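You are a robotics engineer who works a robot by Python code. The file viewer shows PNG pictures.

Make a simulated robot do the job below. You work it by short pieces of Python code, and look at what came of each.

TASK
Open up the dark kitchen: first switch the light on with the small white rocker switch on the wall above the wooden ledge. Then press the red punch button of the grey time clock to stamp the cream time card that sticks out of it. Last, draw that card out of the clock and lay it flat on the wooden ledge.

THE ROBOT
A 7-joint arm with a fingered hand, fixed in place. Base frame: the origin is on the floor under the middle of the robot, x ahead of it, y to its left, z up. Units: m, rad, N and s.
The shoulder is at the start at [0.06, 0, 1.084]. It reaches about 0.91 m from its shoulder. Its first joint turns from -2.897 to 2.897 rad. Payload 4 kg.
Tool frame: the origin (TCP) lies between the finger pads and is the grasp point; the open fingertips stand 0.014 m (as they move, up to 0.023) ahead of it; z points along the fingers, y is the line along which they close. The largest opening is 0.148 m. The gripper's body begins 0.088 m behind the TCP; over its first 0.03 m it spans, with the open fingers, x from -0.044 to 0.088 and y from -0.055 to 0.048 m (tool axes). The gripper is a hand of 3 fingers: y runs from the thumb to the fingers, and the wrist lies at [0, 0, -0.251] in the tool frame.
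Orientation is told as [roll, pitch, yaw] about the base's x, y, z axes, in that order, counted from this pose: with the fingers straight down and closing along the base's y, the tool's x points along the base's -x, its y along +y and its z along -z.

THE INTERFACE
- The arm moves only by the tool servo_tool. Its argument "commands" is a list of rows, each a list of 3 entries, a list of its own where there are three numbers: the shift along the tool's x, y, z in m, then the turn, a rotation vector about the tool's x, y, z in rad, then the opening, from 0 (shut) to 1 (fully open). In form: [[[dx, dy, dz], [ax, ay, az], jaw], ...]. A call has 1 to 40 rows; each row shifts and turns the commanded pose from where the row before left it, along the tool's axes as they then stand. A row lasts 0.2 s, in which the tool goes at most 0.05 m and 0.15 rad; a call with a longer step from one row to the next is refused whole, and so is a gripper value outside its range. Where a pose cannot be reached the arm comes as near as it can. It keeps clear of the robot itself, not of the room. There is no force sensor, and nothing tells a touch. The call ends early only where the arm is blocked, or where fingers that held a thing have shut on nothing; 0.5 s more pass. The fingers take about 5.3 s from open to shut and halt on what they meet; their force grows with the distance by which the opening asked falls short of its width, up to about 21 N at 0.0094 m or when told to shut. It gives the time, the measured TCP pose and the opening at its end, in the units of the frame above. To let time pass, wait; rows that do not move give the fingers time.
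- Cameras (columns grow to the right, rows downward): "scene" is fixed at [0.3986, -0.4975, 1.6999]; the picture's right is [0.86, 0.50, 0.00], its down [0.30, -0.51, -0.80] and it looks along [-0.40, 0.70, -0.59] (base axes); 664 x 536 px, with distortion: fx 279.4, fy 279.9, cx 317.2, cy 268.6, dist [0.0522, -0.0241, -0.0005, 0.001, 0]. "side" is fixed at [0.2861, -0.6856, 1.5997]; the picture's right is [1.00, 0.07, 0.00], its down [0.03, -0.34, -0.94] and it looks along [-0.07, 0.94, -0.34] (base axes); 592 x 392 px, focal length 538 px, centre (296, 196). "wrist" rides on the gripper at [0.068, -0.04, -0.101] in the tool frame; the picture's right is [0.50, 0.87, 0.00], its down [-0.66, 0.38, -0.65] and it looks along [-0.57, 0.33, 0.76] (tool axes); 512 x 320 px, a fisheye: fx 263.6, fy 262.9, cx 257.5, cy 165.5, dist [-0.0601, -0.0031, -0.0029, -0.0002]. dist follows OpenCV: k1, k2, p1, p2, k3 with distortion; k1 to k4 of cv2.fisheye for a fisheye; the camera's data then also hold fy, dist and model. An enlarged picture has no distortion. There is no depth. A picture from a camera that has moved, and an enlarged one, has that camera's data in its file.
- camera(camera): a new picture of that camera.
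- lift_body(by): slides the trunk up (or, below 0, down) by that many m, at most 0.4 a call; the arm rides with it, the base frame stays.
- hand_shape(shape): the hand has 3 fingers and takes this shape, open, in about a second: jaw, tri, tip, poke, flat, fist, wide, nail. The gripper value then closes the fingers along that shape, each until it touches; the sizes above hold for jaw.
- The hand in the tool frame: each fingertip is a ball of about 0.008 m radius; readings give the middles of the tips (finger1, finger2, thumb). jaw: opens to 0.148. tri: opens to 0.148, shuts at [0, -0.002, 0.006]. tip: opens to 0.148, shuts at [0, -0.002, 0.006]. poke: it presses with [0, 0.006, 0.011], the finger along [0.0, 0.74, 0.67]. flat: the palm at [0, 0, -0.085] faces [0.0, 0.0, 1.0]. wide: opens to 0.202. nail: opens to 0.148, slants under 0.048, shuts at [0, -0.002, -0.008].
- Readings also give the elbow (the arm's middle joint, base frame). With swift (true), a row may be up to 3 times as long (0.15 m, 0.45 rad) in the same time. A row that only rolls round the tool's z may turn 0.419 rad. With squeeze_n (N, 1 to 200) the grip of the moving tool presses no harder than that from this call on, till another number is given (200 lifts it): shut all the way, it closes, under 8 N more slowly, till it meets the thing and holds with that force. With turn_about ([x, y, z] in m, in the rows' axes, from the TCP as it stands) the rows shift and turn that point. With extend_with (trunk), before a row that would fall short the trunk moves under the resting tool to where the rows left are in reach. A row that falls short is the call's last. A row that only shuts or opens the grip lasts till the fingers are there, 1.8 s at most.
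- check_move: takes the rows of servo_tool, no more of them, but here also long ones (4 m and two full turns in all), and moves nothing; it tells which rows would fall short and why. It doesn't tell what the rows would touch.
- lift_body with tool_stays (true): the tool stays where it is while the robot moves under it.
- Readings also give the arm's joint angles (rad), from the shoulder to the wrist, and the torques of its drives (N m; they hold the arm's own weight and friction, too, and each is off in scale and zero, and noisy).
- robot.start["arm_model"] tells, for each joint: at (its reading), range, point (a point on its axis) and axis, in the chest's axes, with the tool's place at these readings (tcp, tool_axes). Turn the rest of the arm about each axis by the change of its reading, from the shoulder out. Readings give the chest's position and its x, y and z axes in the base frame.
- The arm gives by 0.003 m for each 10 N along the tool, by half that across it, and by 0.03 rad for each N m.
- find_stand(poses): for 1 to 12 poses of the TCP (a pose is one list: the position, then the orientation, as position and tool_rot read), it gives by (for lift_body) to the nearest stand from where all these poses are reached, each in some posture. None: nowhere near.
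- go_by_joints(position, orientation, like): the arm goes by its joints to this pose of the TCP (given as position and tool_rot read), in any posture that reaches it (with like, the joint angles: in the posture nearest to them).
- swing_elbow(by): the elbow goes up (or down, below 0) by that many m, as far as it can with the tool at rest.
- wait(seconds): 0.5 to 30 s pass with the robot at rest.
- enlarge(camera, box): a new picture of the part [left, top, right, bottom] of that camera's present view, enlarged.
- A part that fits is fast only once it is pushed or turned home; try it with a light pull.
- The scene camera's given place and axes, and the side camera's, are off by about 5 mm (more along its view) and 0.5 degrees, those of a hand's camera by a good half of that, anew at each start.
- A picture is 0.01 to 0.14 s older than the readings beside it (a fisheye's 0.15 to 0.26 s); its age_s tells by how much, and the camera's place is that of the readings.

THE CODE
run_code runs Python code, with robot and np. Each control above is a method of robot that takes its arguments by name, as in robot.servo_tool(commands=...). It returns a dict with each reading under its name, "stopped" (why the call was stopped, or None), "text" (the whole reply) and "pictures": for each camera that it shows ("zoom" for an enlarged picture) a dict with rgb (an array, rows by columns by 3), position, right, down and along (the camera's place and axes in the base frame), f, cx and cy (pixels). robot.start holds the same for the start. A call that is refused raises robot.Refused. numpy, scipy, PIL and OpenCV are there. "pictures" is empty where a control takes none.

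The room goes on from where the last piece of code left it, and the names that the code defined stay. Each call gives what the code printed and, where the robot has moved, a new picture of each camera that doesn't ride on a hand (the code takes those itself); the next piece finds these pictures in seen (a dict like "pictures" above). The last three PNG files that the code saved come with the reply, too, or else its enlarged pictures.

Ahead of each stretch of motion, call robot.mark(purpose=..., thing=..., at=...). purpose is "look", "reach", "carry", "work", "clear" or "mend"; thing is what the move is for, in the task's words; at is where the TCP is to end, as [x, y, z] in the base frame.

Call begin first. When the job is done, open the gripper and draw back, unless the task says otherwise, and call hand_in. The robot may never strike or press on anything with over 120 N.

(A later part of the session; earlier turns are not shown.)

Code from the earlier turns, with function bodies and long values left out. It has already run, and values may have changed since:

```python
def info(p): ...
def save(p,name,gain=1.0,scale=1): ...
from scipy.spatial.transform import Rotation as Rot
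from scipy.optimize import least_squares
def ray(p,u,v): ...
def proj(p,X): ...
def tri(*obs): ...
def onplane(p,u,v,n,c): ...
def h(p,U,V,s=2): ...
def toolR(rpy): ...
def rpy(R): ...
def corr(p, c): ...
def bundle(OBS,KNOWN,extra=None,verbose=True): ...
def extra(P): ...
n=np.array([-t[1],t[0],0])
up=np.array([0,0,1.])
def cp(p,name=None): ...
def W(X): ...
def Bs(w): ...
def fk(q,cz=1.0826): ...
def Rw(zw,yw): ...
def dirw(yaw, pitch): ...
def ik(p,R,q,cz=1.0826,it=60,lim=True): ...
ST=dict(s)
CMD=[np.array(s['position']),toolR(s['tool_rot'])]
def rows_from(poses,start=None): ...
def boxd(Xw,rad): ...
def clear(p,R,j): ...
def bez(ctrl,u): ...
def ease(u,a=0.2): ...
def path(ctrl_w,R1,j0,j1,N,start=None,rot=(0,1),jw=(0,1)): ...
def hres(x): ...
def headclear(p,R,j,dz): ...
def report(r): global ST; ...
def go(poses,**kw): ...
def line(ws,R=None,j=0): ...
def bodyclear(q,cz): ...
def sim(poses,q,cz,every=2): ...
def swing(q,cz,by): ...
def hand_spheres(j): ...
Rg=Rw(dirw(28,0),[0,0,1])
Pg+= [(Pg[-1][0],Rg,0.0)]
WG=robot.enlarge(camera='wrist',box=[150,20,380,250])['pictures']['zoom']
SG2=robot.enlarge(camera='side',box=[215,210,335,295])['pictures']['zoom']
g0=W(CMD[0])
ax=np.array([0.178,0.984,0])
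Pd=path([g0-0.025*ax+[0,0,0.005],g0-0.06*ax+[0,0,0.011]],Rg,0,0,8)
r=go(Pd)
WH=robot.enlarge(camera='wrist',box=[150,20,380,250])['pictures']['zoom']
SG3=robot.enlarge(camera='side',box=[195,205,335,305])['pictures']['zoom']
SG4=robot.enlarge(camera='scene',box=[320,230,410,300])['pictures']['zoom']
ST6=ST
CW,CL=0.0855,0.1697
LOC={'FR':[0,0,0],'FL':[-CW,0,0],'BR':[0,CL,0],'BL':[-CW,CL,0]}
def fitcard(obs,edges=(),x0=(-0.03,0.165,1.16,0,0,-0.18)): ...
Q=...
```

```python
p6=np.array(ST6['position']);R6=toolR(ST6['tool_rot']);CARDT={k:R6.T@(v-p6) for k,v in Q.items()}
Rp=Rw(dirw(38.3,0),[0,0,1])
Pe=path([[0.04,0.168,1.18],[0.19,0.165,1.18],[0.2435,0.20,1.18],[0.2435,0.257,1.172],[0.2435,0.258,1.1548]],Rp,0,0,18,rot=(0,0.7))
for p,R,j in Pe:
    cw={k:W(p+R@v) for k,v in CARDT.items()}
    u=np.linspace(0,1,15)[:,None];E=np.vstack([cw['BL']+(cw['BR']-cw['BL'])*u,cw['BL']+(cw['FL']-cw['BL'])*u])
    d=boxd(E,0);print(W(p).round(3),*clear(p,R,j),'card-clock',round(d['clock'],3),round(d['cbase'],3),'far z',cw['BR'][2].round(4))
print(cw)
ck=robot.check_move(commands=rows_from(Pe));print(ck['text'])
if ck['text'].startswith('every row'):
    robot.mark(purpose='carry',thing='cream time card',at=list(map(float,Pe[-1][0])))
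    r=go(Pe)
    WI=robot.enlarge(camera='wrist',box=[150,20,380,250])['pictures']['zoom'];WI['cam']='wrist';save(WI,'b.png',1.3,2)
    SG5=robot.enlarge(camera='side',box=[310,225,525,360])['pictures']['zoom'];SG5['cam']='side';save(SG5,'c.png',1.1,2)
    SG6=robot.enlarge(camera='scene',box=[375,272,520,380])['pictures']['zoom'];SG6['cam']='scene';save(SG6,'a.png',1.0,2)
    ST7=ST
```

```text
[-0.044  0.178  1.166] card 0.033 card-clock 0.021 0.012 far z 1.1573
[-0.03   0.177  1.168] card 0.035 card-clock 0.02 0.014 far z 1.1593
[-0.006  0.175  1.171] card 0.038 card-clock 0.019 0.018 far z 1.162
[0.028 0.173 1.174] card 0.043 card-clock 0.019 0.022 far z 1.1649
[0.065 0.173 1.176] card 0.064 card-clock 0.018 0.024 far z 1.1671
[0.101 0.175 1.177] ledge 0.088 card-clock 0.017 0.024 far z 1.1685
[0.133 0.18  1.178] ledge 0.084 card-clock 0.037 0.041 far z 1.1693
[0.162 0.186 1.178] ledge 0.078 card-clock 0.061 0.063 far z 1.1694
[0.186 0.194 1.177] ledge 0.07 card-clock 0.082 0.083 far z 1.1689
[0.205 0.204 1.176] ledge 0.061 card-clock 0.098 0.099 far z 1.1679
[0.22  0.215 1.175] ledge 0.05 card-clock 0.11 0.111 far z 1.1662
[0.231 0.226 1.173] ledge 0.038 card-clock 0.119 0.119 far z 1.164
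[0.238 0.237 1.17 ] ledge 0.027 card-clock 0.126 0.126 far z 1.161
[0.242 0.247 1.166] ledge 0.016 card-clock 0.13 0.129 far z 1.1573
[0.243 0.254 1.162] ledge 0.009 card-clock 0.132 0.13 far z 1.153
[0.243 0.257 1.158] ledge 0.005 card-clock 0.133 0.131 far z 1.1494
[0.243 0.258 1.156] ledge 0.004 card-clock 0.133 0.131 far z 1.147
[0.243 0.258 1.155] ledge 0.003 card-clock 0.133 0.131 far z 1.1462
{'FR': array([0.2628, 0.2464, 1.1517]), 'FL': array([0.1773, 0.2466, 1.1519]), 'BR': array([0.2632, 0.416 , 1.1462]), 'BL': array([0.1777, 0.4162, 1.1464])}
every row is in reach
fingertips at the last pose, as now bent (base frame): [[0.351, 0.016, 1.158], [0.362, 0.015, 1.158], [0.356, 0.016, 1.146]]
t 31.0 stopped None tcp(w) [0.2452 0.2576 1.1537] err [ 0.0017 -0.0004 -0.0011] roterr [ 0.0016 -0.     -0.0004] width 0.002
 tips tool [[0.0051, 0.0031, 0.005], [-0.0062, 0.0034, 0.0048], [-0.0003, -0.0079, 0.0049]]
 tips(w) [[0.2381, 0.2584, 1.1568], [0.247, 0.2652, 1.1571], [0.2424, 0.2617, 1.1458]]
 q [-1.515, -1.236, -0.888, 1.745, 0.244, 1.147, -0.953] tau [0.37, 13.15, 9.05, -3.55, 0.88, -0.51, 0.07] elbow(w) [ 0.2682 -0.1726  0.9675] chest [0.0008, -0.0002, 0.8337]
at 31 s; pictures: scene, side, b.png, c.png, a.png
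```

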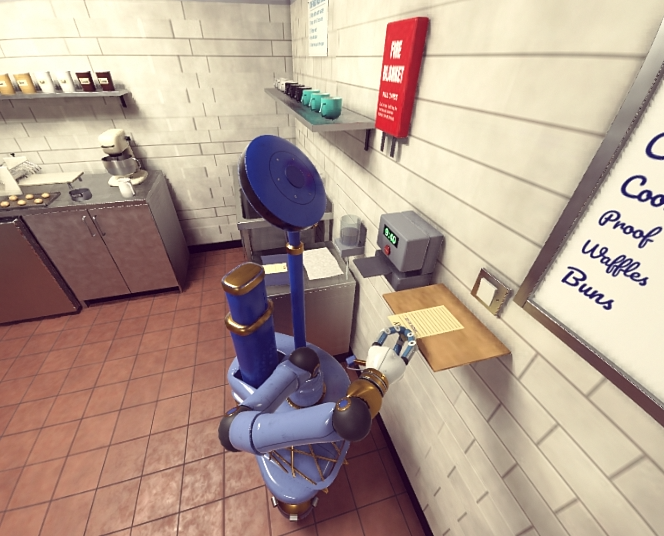

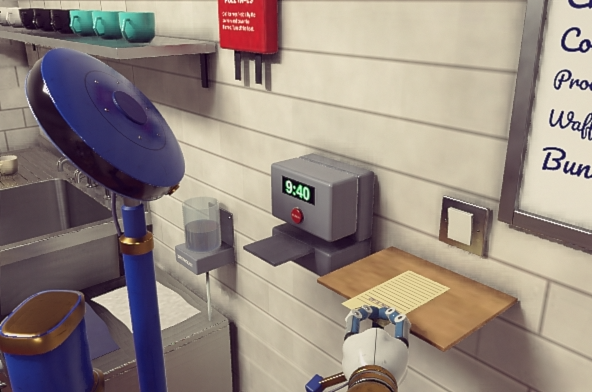

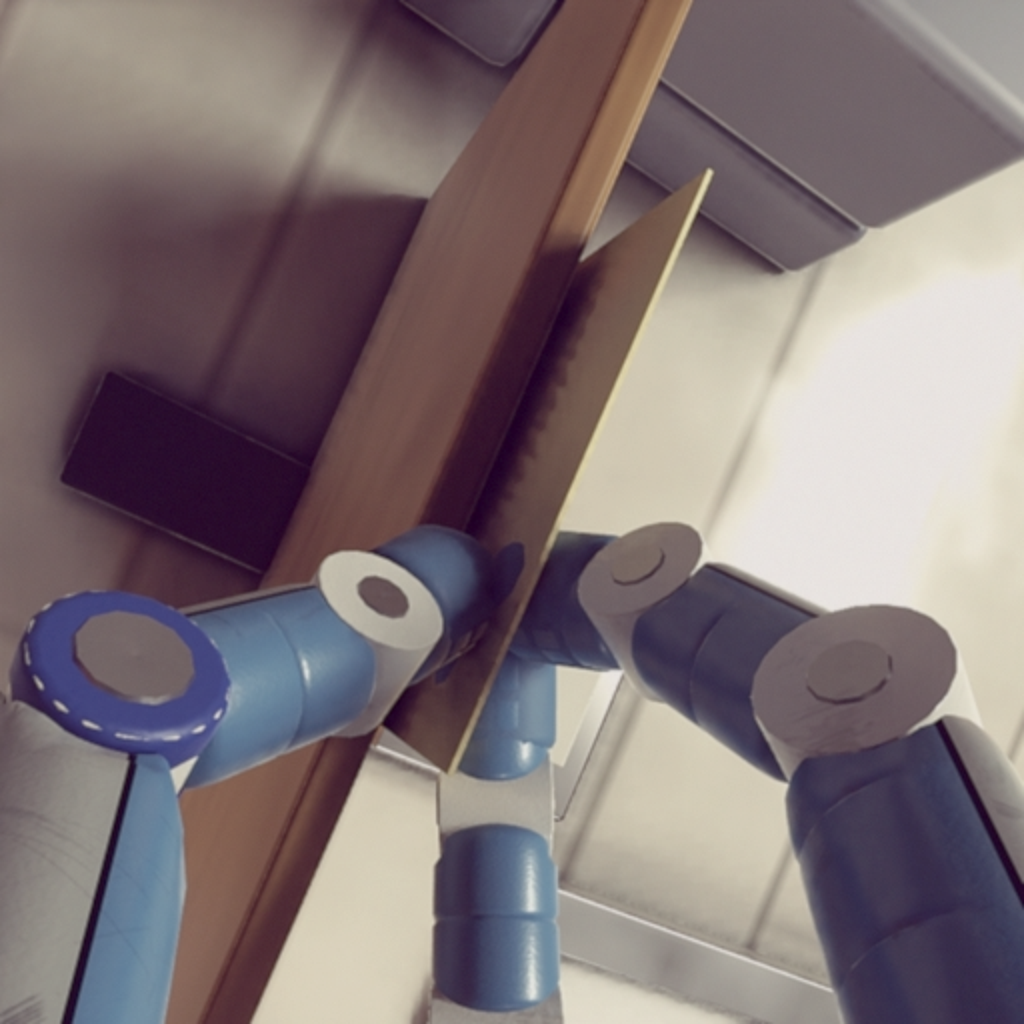

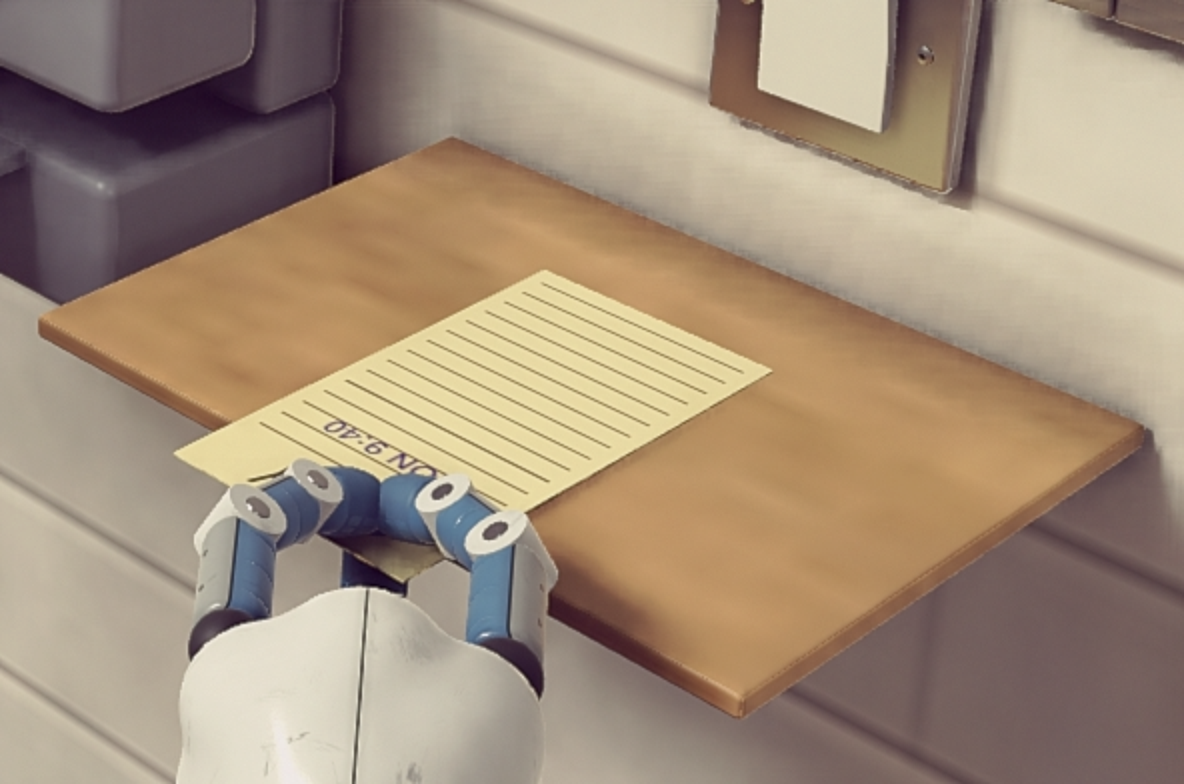

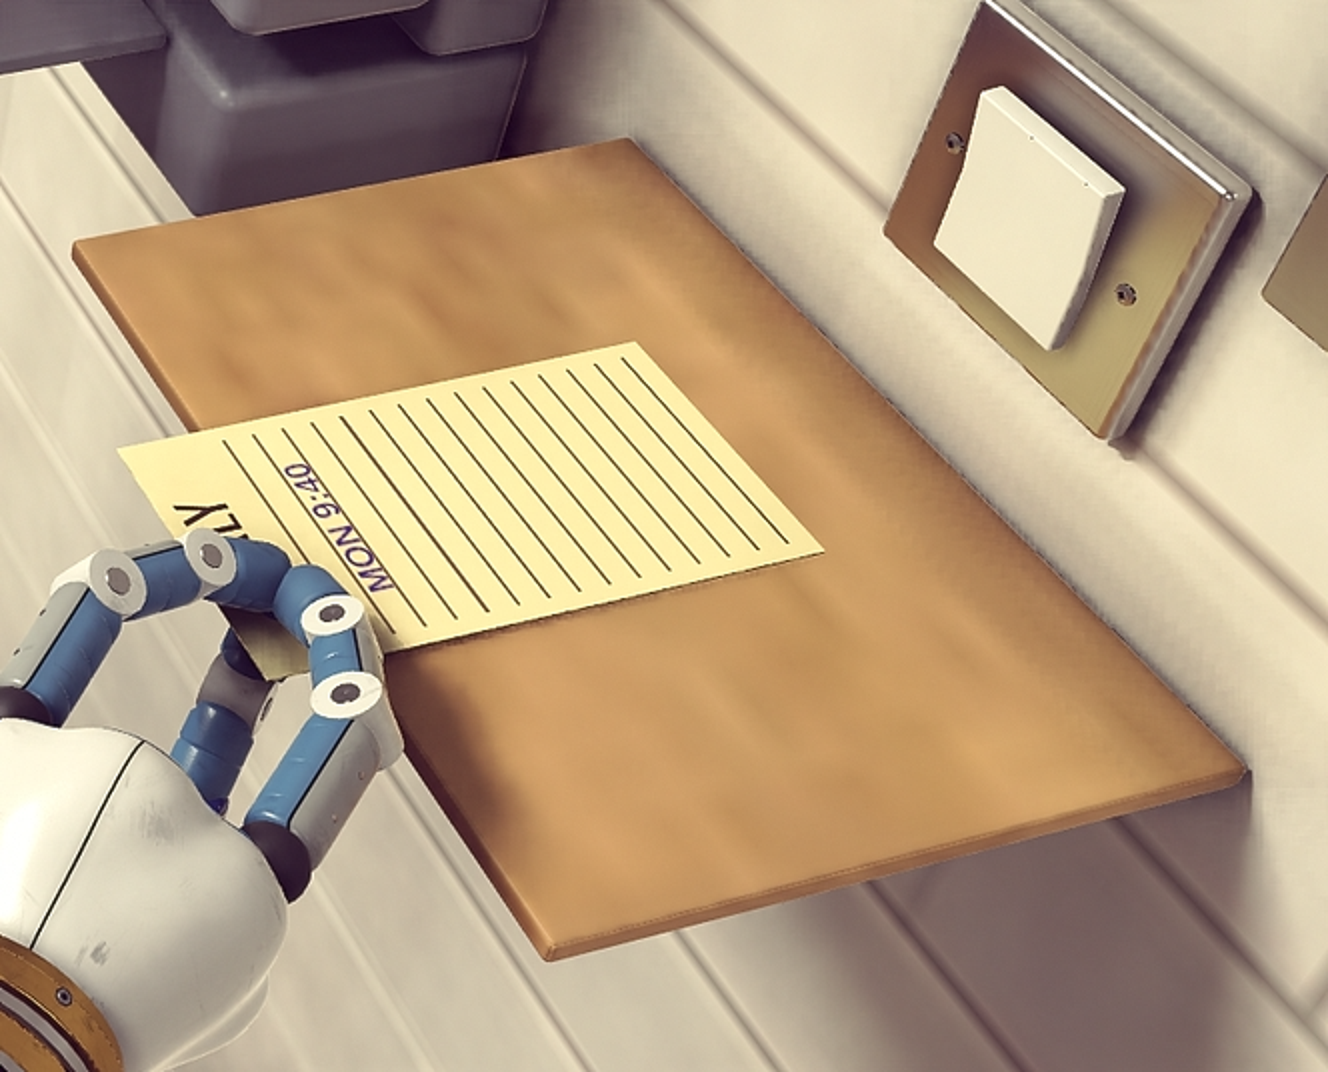

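```python
Q=fitcard([('BR',h(SG5,772,371)),('BL',h(SG5,545,269)),('FL',h(SG5,174,453)),('FR',h(SG5,401,582)),('BR',h(SG6,825,551)),('BL',h(SG6,635,342)),('FL',h(SG6,117,449)),('FR',h(SG6,267,679)),('FL',h(WI,711,170)),('FR',h(WI,452,772))],x0=(0.263,0.246,1.15,0,0,0))
for p_,U,V in [(SG5,39,321),(SG5,740,703),(SG6,72,243),(SG6,549,950)]: print('ledge corner',W(onplane(cp(p_),U/2,V/2,up,1.149)))
for U,V in [(690,5),(580,260),(375,735),(250,1020)]: print('ledge top edge',W(onplane(cp(WI),U/2,V/2,n,0.275)))
tc=W((Q['FL']+Q['FR'])/2)[0];nc=W((Q['FL']+Q['FR'])/2)[1];print(tc,nc)
g0=W(CMD[0]);tx=tc+0.0037-0.0015
Pr=[(CMD[0],Rp,0.2)]+path([[g0[0]-0.002,0.232,1.1555],[tx+0.006,0.222,1.156],[tx,0.224,1.172],[tx,0.2285,1.175]],Rp,0.2,0.2,8)
for p,R,j in Pr: print(W(p+R@np.array([0,-0.023,0.006])))
robot.mark(purpose='reach',thing='cream time card',at=list(map(float,Pr[-1][0])))
r=go(Pr)
WJ=robot.enlarge(camera='wrist',box=[150,20,380,250])['pictures']['zoom'];WJ['cam']='wrist';save(WJ,'b.png',1.3,2)
SG7=robot.enlarge(camera='scene',box=[375,272,520,380])['pictures']['zoom'];SG7['cam']='scene';save(SG7,'a.png',1.0,2)
```

```text
angles [-0.2648 -0.1558  0.0523] maxres mm 0.61
  FR [0.2632 0.2471 1.152 ]
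  FL [0.1777 0.247  1.1518]
  BR [0.2631 0.4168 1.1512]
  BL [0.1776 0.4167 1.151 ]
ledge corner [0.0931 0.2743 1.149 ]
ledge corner [0.3502 0.2737 1.149 ]
ledge corner [0.0921 0.2749 1.149 ]
ledge corner [0.3503 0.2737 1.149 ]
ledge top edge [0.1382 0.275  1.1483]
ledge top edge [0.183  0.275  1.1482]
ledge top edge [0.2645 0.275  1.1481]
ledge top edge [0.3123 0.275  1.1477]
0.22048852590978368 0.24706736567936338
[0.2398 0.2627 1.1318]
[0.2392 0.2579 1.1319]
[0.2364 0.2465 1.1326]
[0.232  0.2376 1.1346]
[0.2272 0.2324 1.138 ]
[0.2231 0.2303 1.1427]
[0.2202 0.2306 1.1477]
[0.2191 0.2324 1.1512]
[0.219  0.2332 1.152 ]
t 34.1 stopped None tcp(w) [0.2231 0.2285 1.1735] err [ 0.0004  0.     -0.0015] roterr [ 0.0008 -0.0007 -0.0004] width 0.0291
 tips tool [[0.0192, 0.0106, 0.0057], [-0.0198, 0.0111, 0.0049], [-0.0006, -0.0224, 0.0064]]
 tips(w) [[0.2045, 0.2211, 1.1841], [0.2356, 0.2446, 1.1846], [0.2196, 0.2339, 1.1511]]
 q [-1.436, -1.229, -0.812, 1.754, 0.283, 1.176, -0.899] tau [0.03, 12.42, 8.22, -3.84, 0.91, -0.56, 0.04] elbow(w) [ 0.2477 -0.1854  0.97  ] chest [0.0008, -0.0001, 0.8337]
at 34 s; pictures: scene, side, b.png, a.png
```

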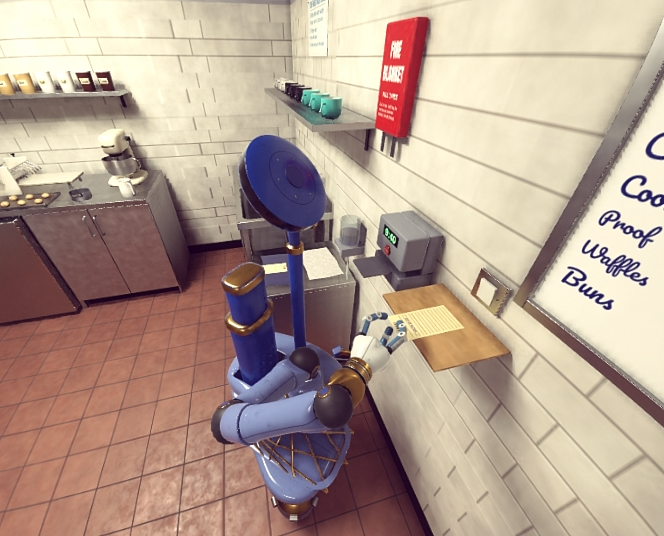

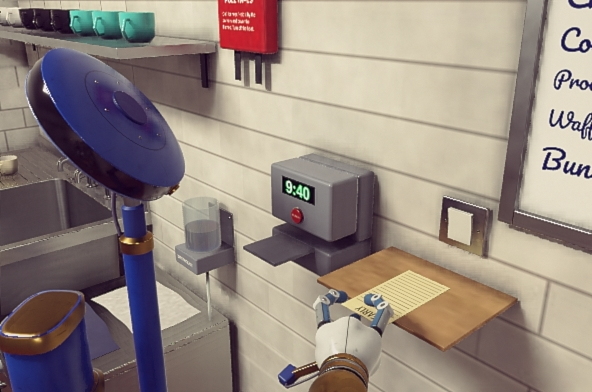

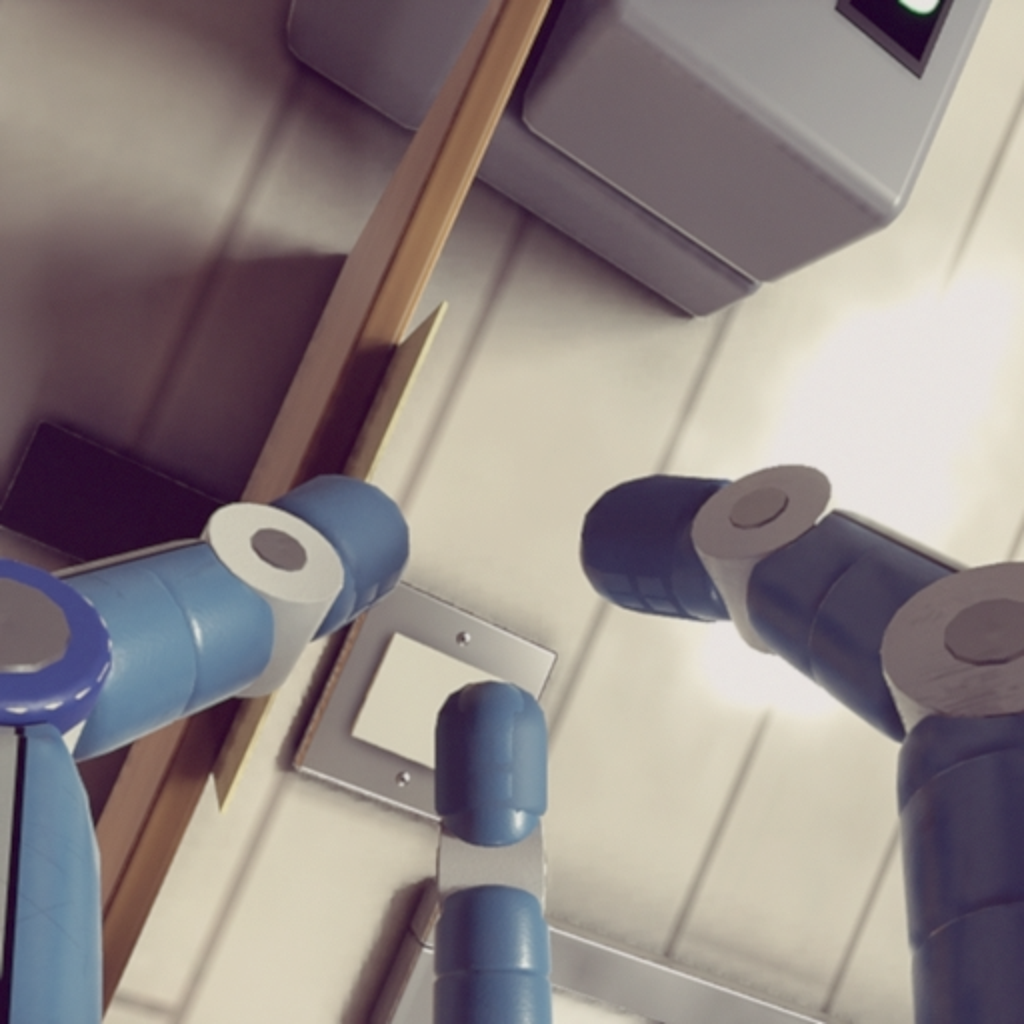

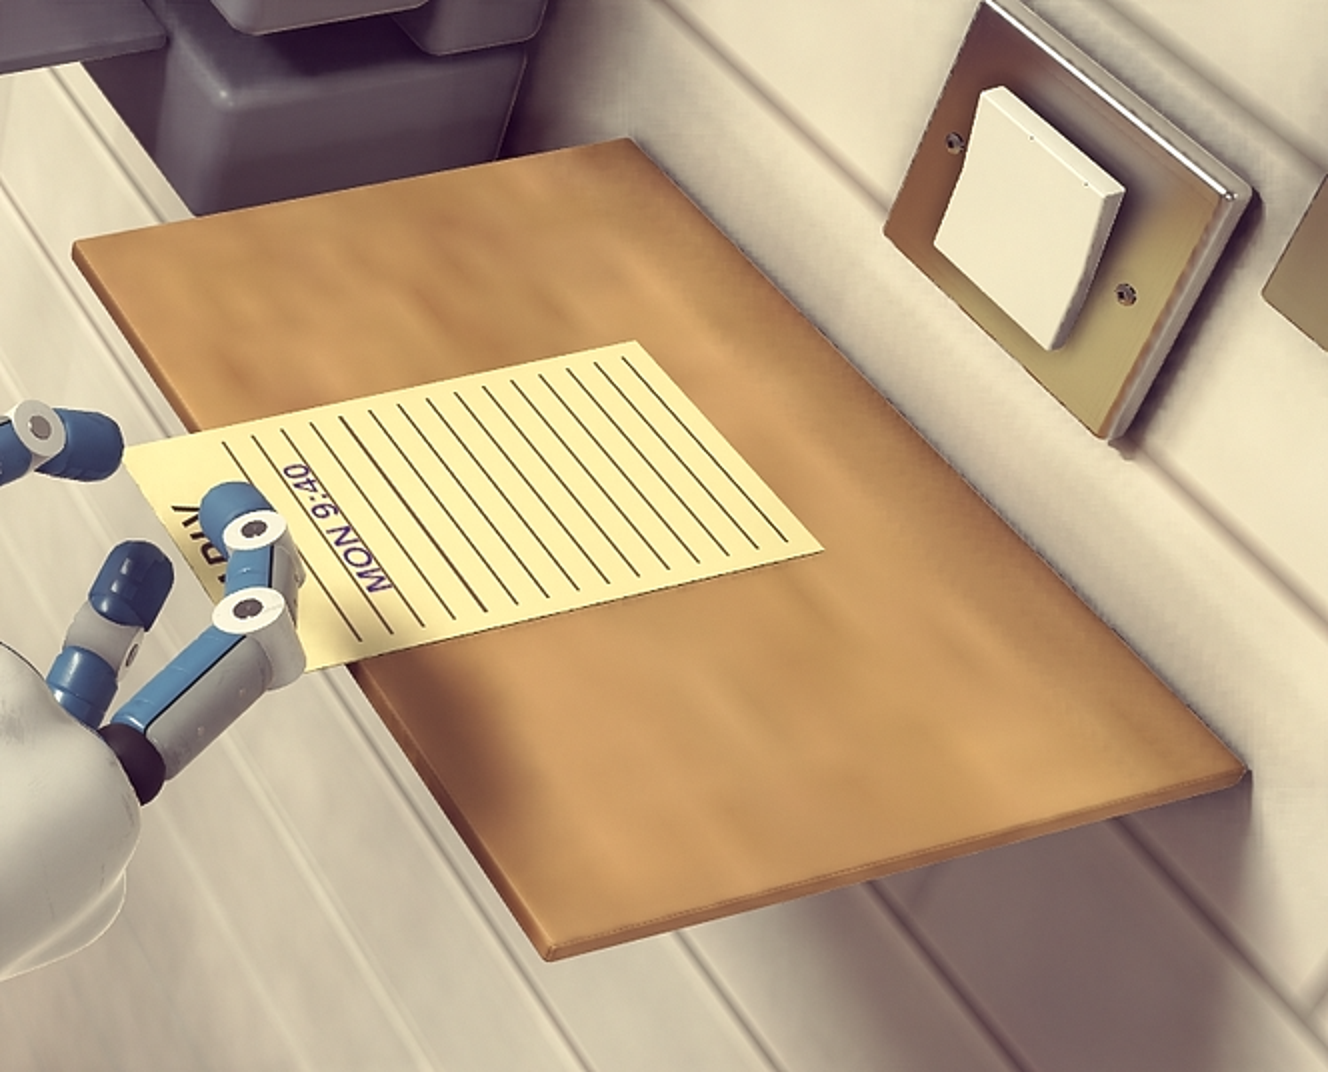

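```python
g0=W(CMD[0])
Pn=path([[g0[0]+0.0003,0.2605,g0[2]]],Rp,0.2,0.2,7)
robot.mark(purpose='work',thing='cream time card',at=list(map(float,Pn[-1][0])))
r=go(Pn)
WK=robot.enlarge(camera='wrist',box=[150,20,380,250])['pictures']['zoom'];WK['cam']='wrist';save(WK,'b.png',1.3,1.5)
SG8=robot.enlarge(camera='scene',box=[375,272,520,380])['pictures']['zoom'];SG8['cam']='scene';save(SG8,'a.png',1.0,2)
```

```text
t 35.9 stopped None tcp(w) [0.2231 0.2586 1.1742] err [ 0.0001 -0.0019 -0.0008] roterr [ 0.0008 -0.0007 -0.0004] width 0.0289
 tips tool [[0.0192, 0.0106, 0.0057], [-0.0198, 0.0111, 0.0049], [-0.0003, -0.0221, 0.0068]]
 tips(w) [[0.2045, 0.2511, 1.1848], [0.2356, 0.2747, 1.1853], [0.2191, 0.2641, 1.1521]]
 q [-1.499, -1.194, -0.841, 1.751, 0.279, 1.117, -0.923] tau [0.32, 12.17, 8.57, -3.69, 0.77, -0.56, 0.09] elbow(w) [ 0.2627 -0.1708  0.981 ] chest [0.0008, -0.0002, 0.8337]
at 36 s; pictures: scene, side, b.png, a.png
```

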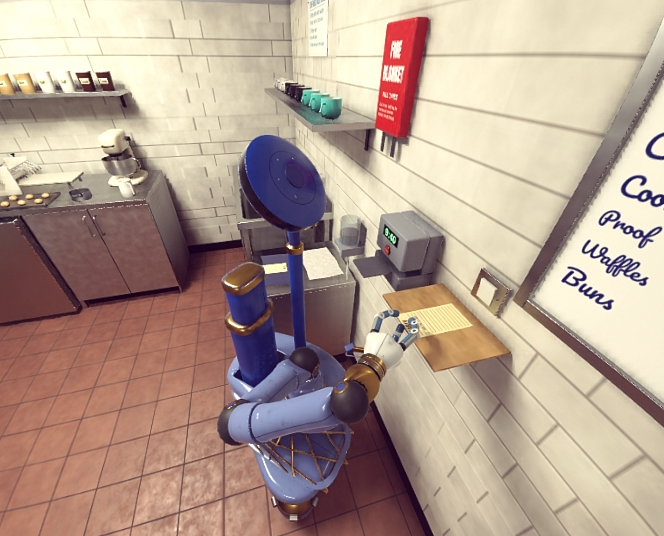

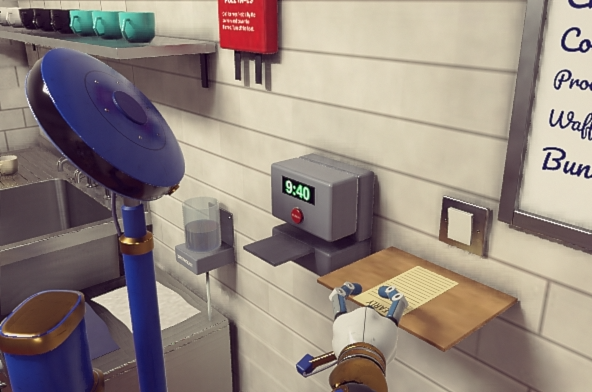

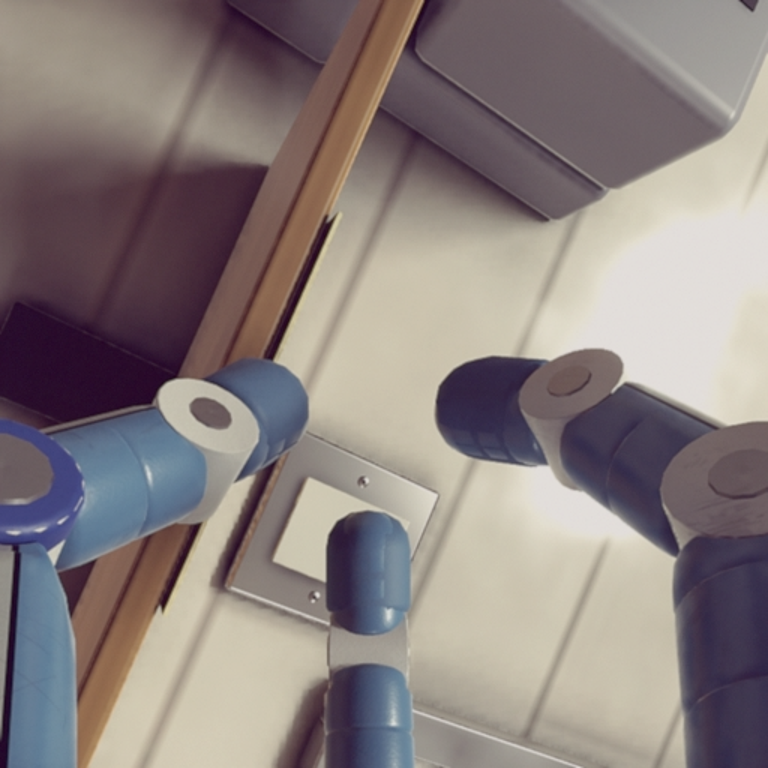

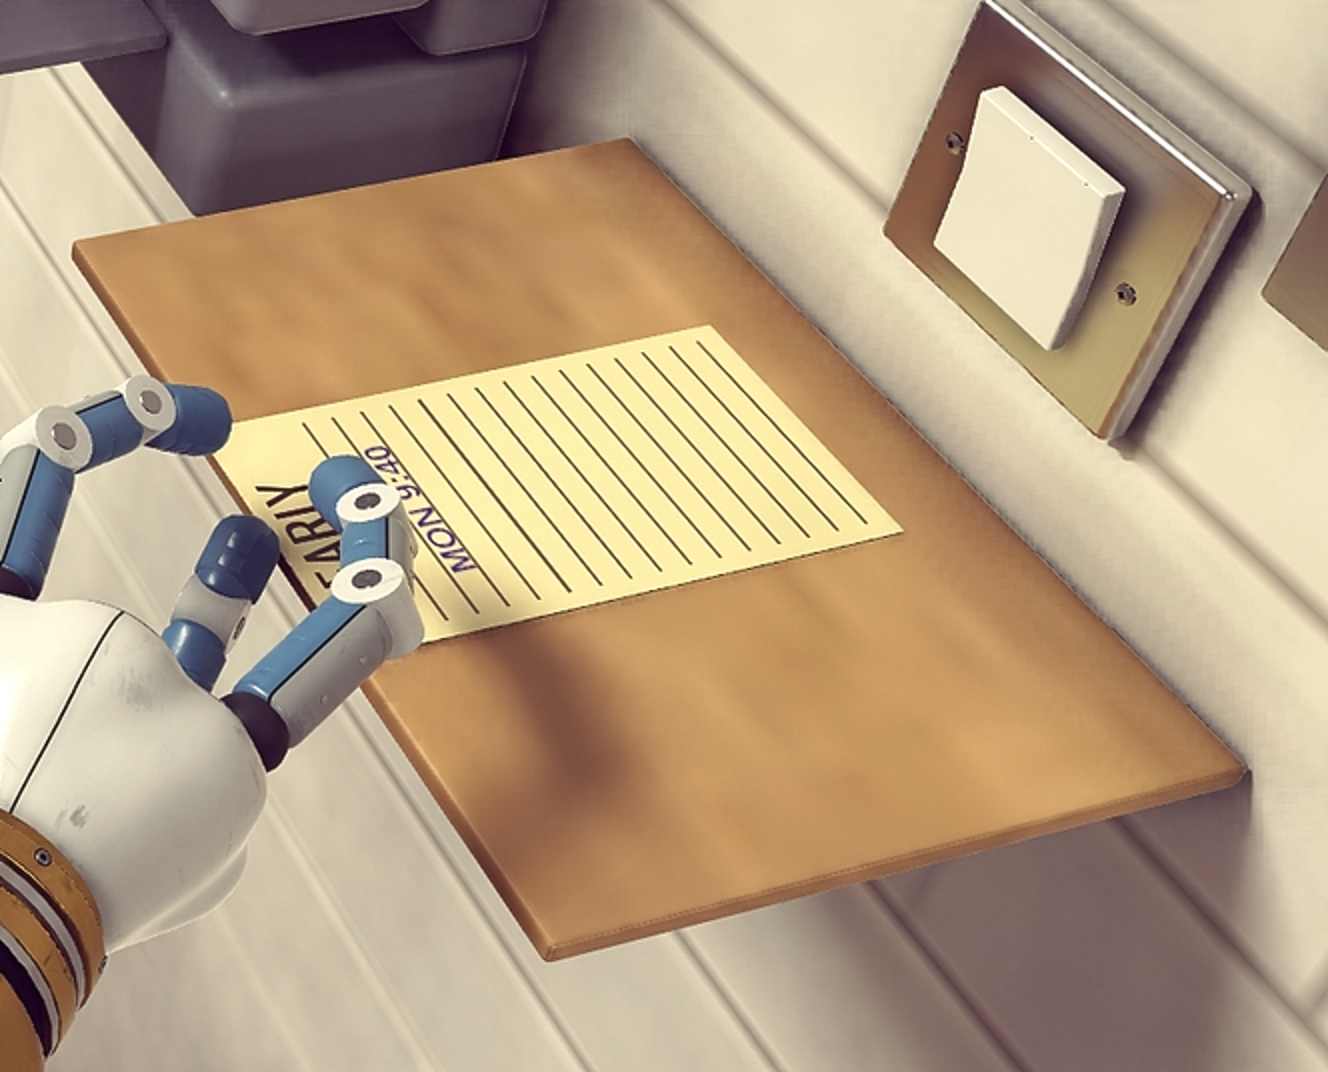

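```python
Pz=path([[0.224,0.20,1.178],[0.225,0.14,1.23]],Rp,0.2,1.0,20,jw=(0.05,1))
ck=robot.check_move(commands=rows_from(Pz));print(ck['text']);print([clear(*x)[1] for x in Pz])
if ck['text'].startswith('every row'):
    robot.mark(purpose='clear',thing='cream time card',at=list(map(float,Pz[-1][0])))
    r=go(Pz)
    F1=robot.enlarge(camera='scene',box=[375,262,520,380])['pictures']['zoom'];F1['cam']='scene';save(F1,'a.png',1.0,2)
    F2=robot.enlarge(camera='side',box=[230,140,530,360])['pictures']['zoom'];F2['cam']='side';save(F2,'b.png',1.0,2)
```

```text
every row is in reach
fingertips at the last pose, as now bent (base frame): [[0.241, -0.052, 1.24], [0.279, -0.056, 1.24], [0.259, -0.054, 1.207]]
[np.float64(-0.001), np.float64(0.0), np.float64(0.004), np.float64(0.011), np.float64(0.018), np.float64(0.025), np.float64(0.032), np.float64(0.04), np.float64(0.047), np.float64(0.055), np.float64(0.063), np.float64(0.071), np.float64(0.079), np.float64(0.087), np.float64(0.095), np.float64(0.103), np.float64(0.111), np.float64(0.116), np.float64(0.12), np.float64(0.122)]
t 40.4 stopped None tcp(w) [0.225  0.1398 1.2297] err [-0.     -0.0002 -0.0003] roterr [ 0.0016 -0.     -0.0004] width 0.1445
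 tips tool [[0.0711, 0.0414, 0.0056], [-0.0718, 0.041, 0.0059], [-0.0008, -0.0801, 0.0054]]
 tips(w) [[0.1657, 0.1, 1.271], [0.2777, 0.1888, 1.2708], [0.2223, 0.1446, 1.1496]]
 q [-1.347, -1.194, -0.716, 1.515, 0.333, 1.415, -0.754] tau [-0.19, 13.97, 7.16, -2.4, 0.82, -0.64, 0.03] elbow(w) [ 0.222  -0.2032  0.9859] chest [0.0008, -0.0002, 0.8337]
at 40 s; pictures: scene, side, a.png, b.png
```

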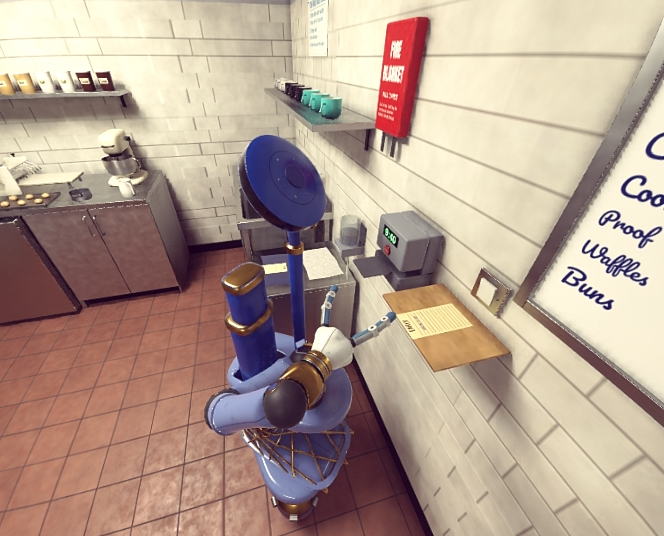

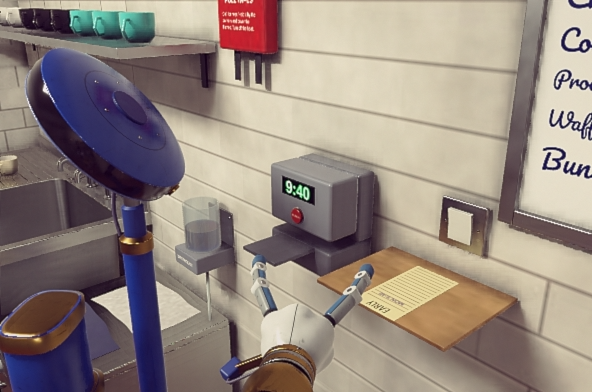

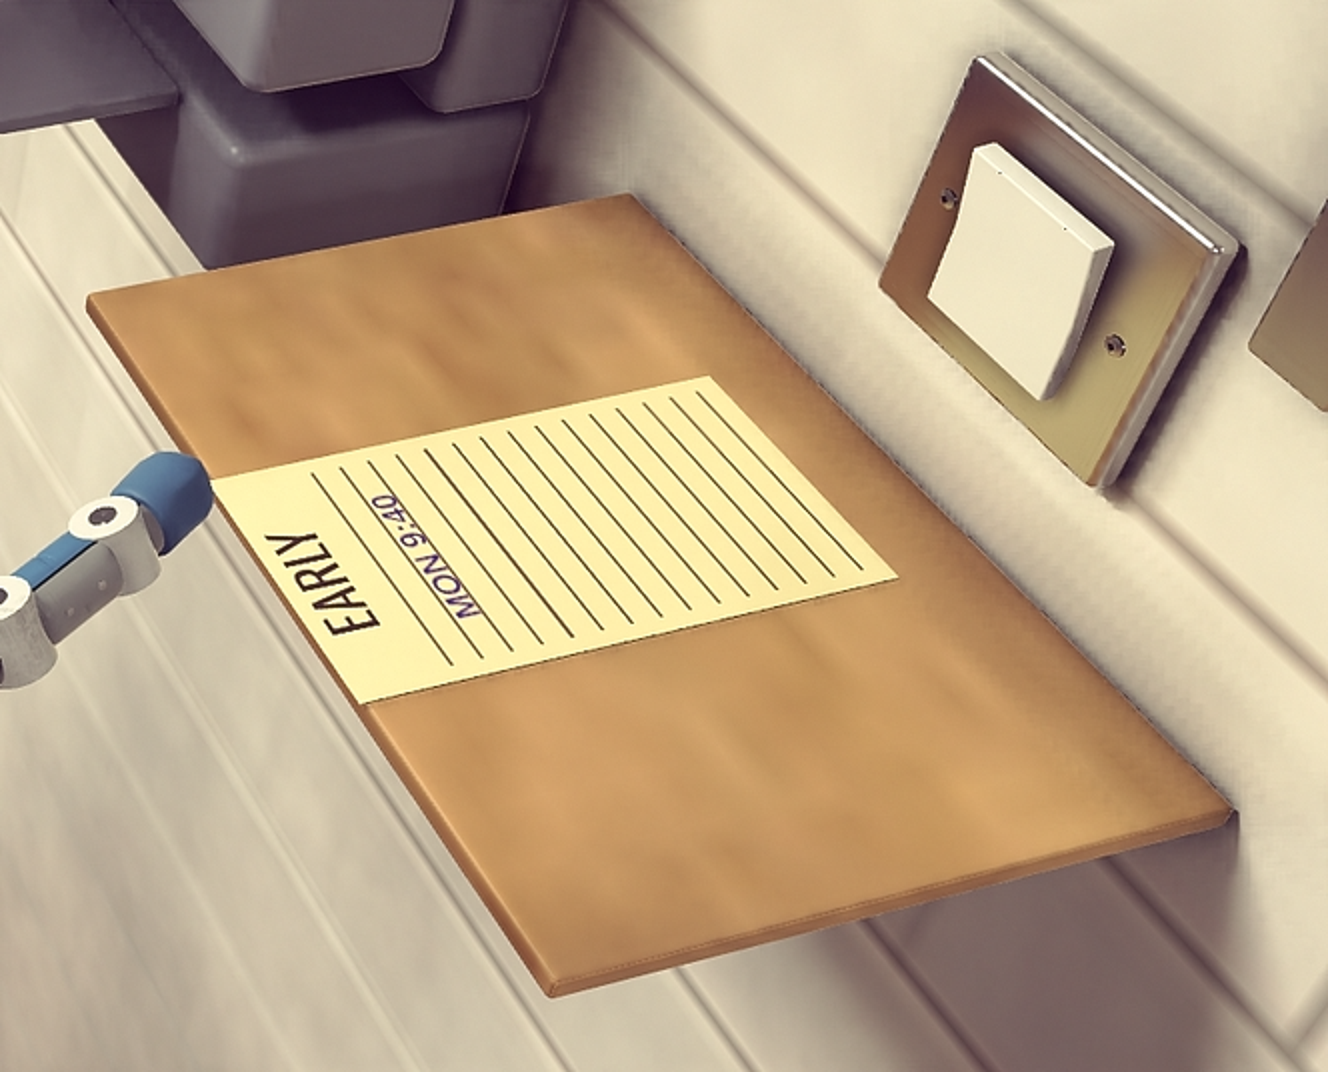

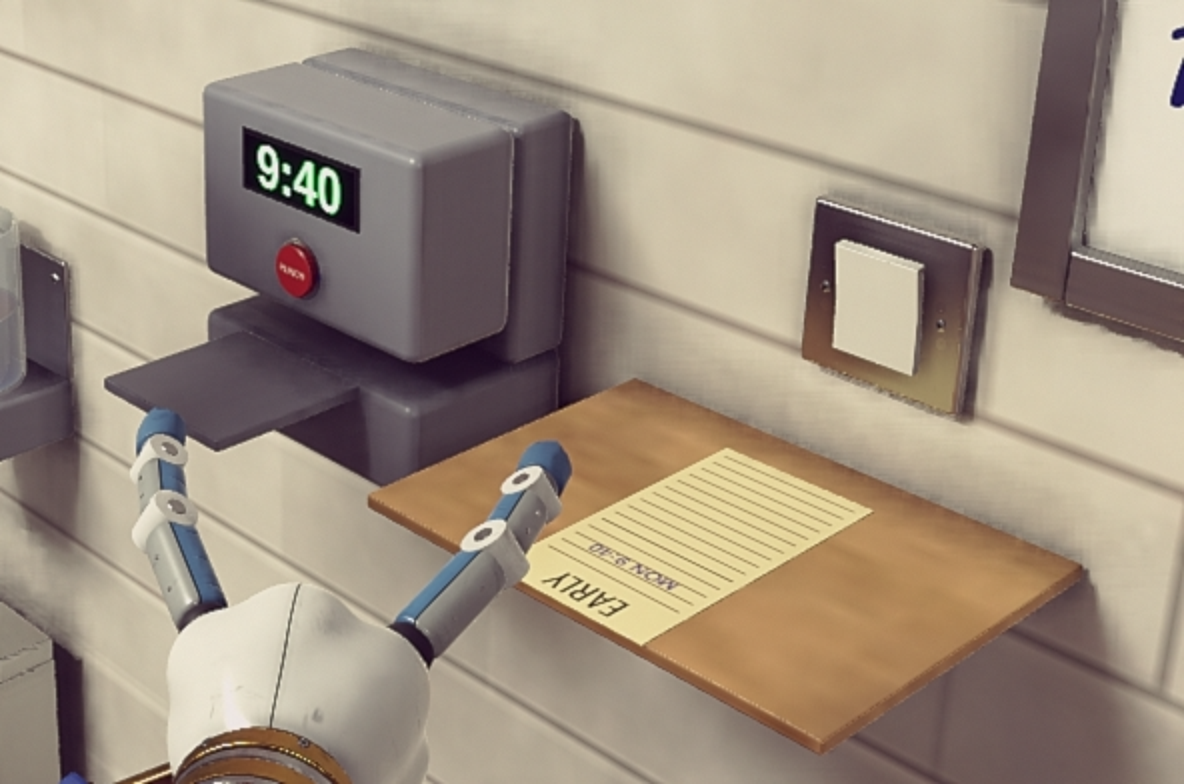

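Request:
hand_in()

```text
Handed in.
```

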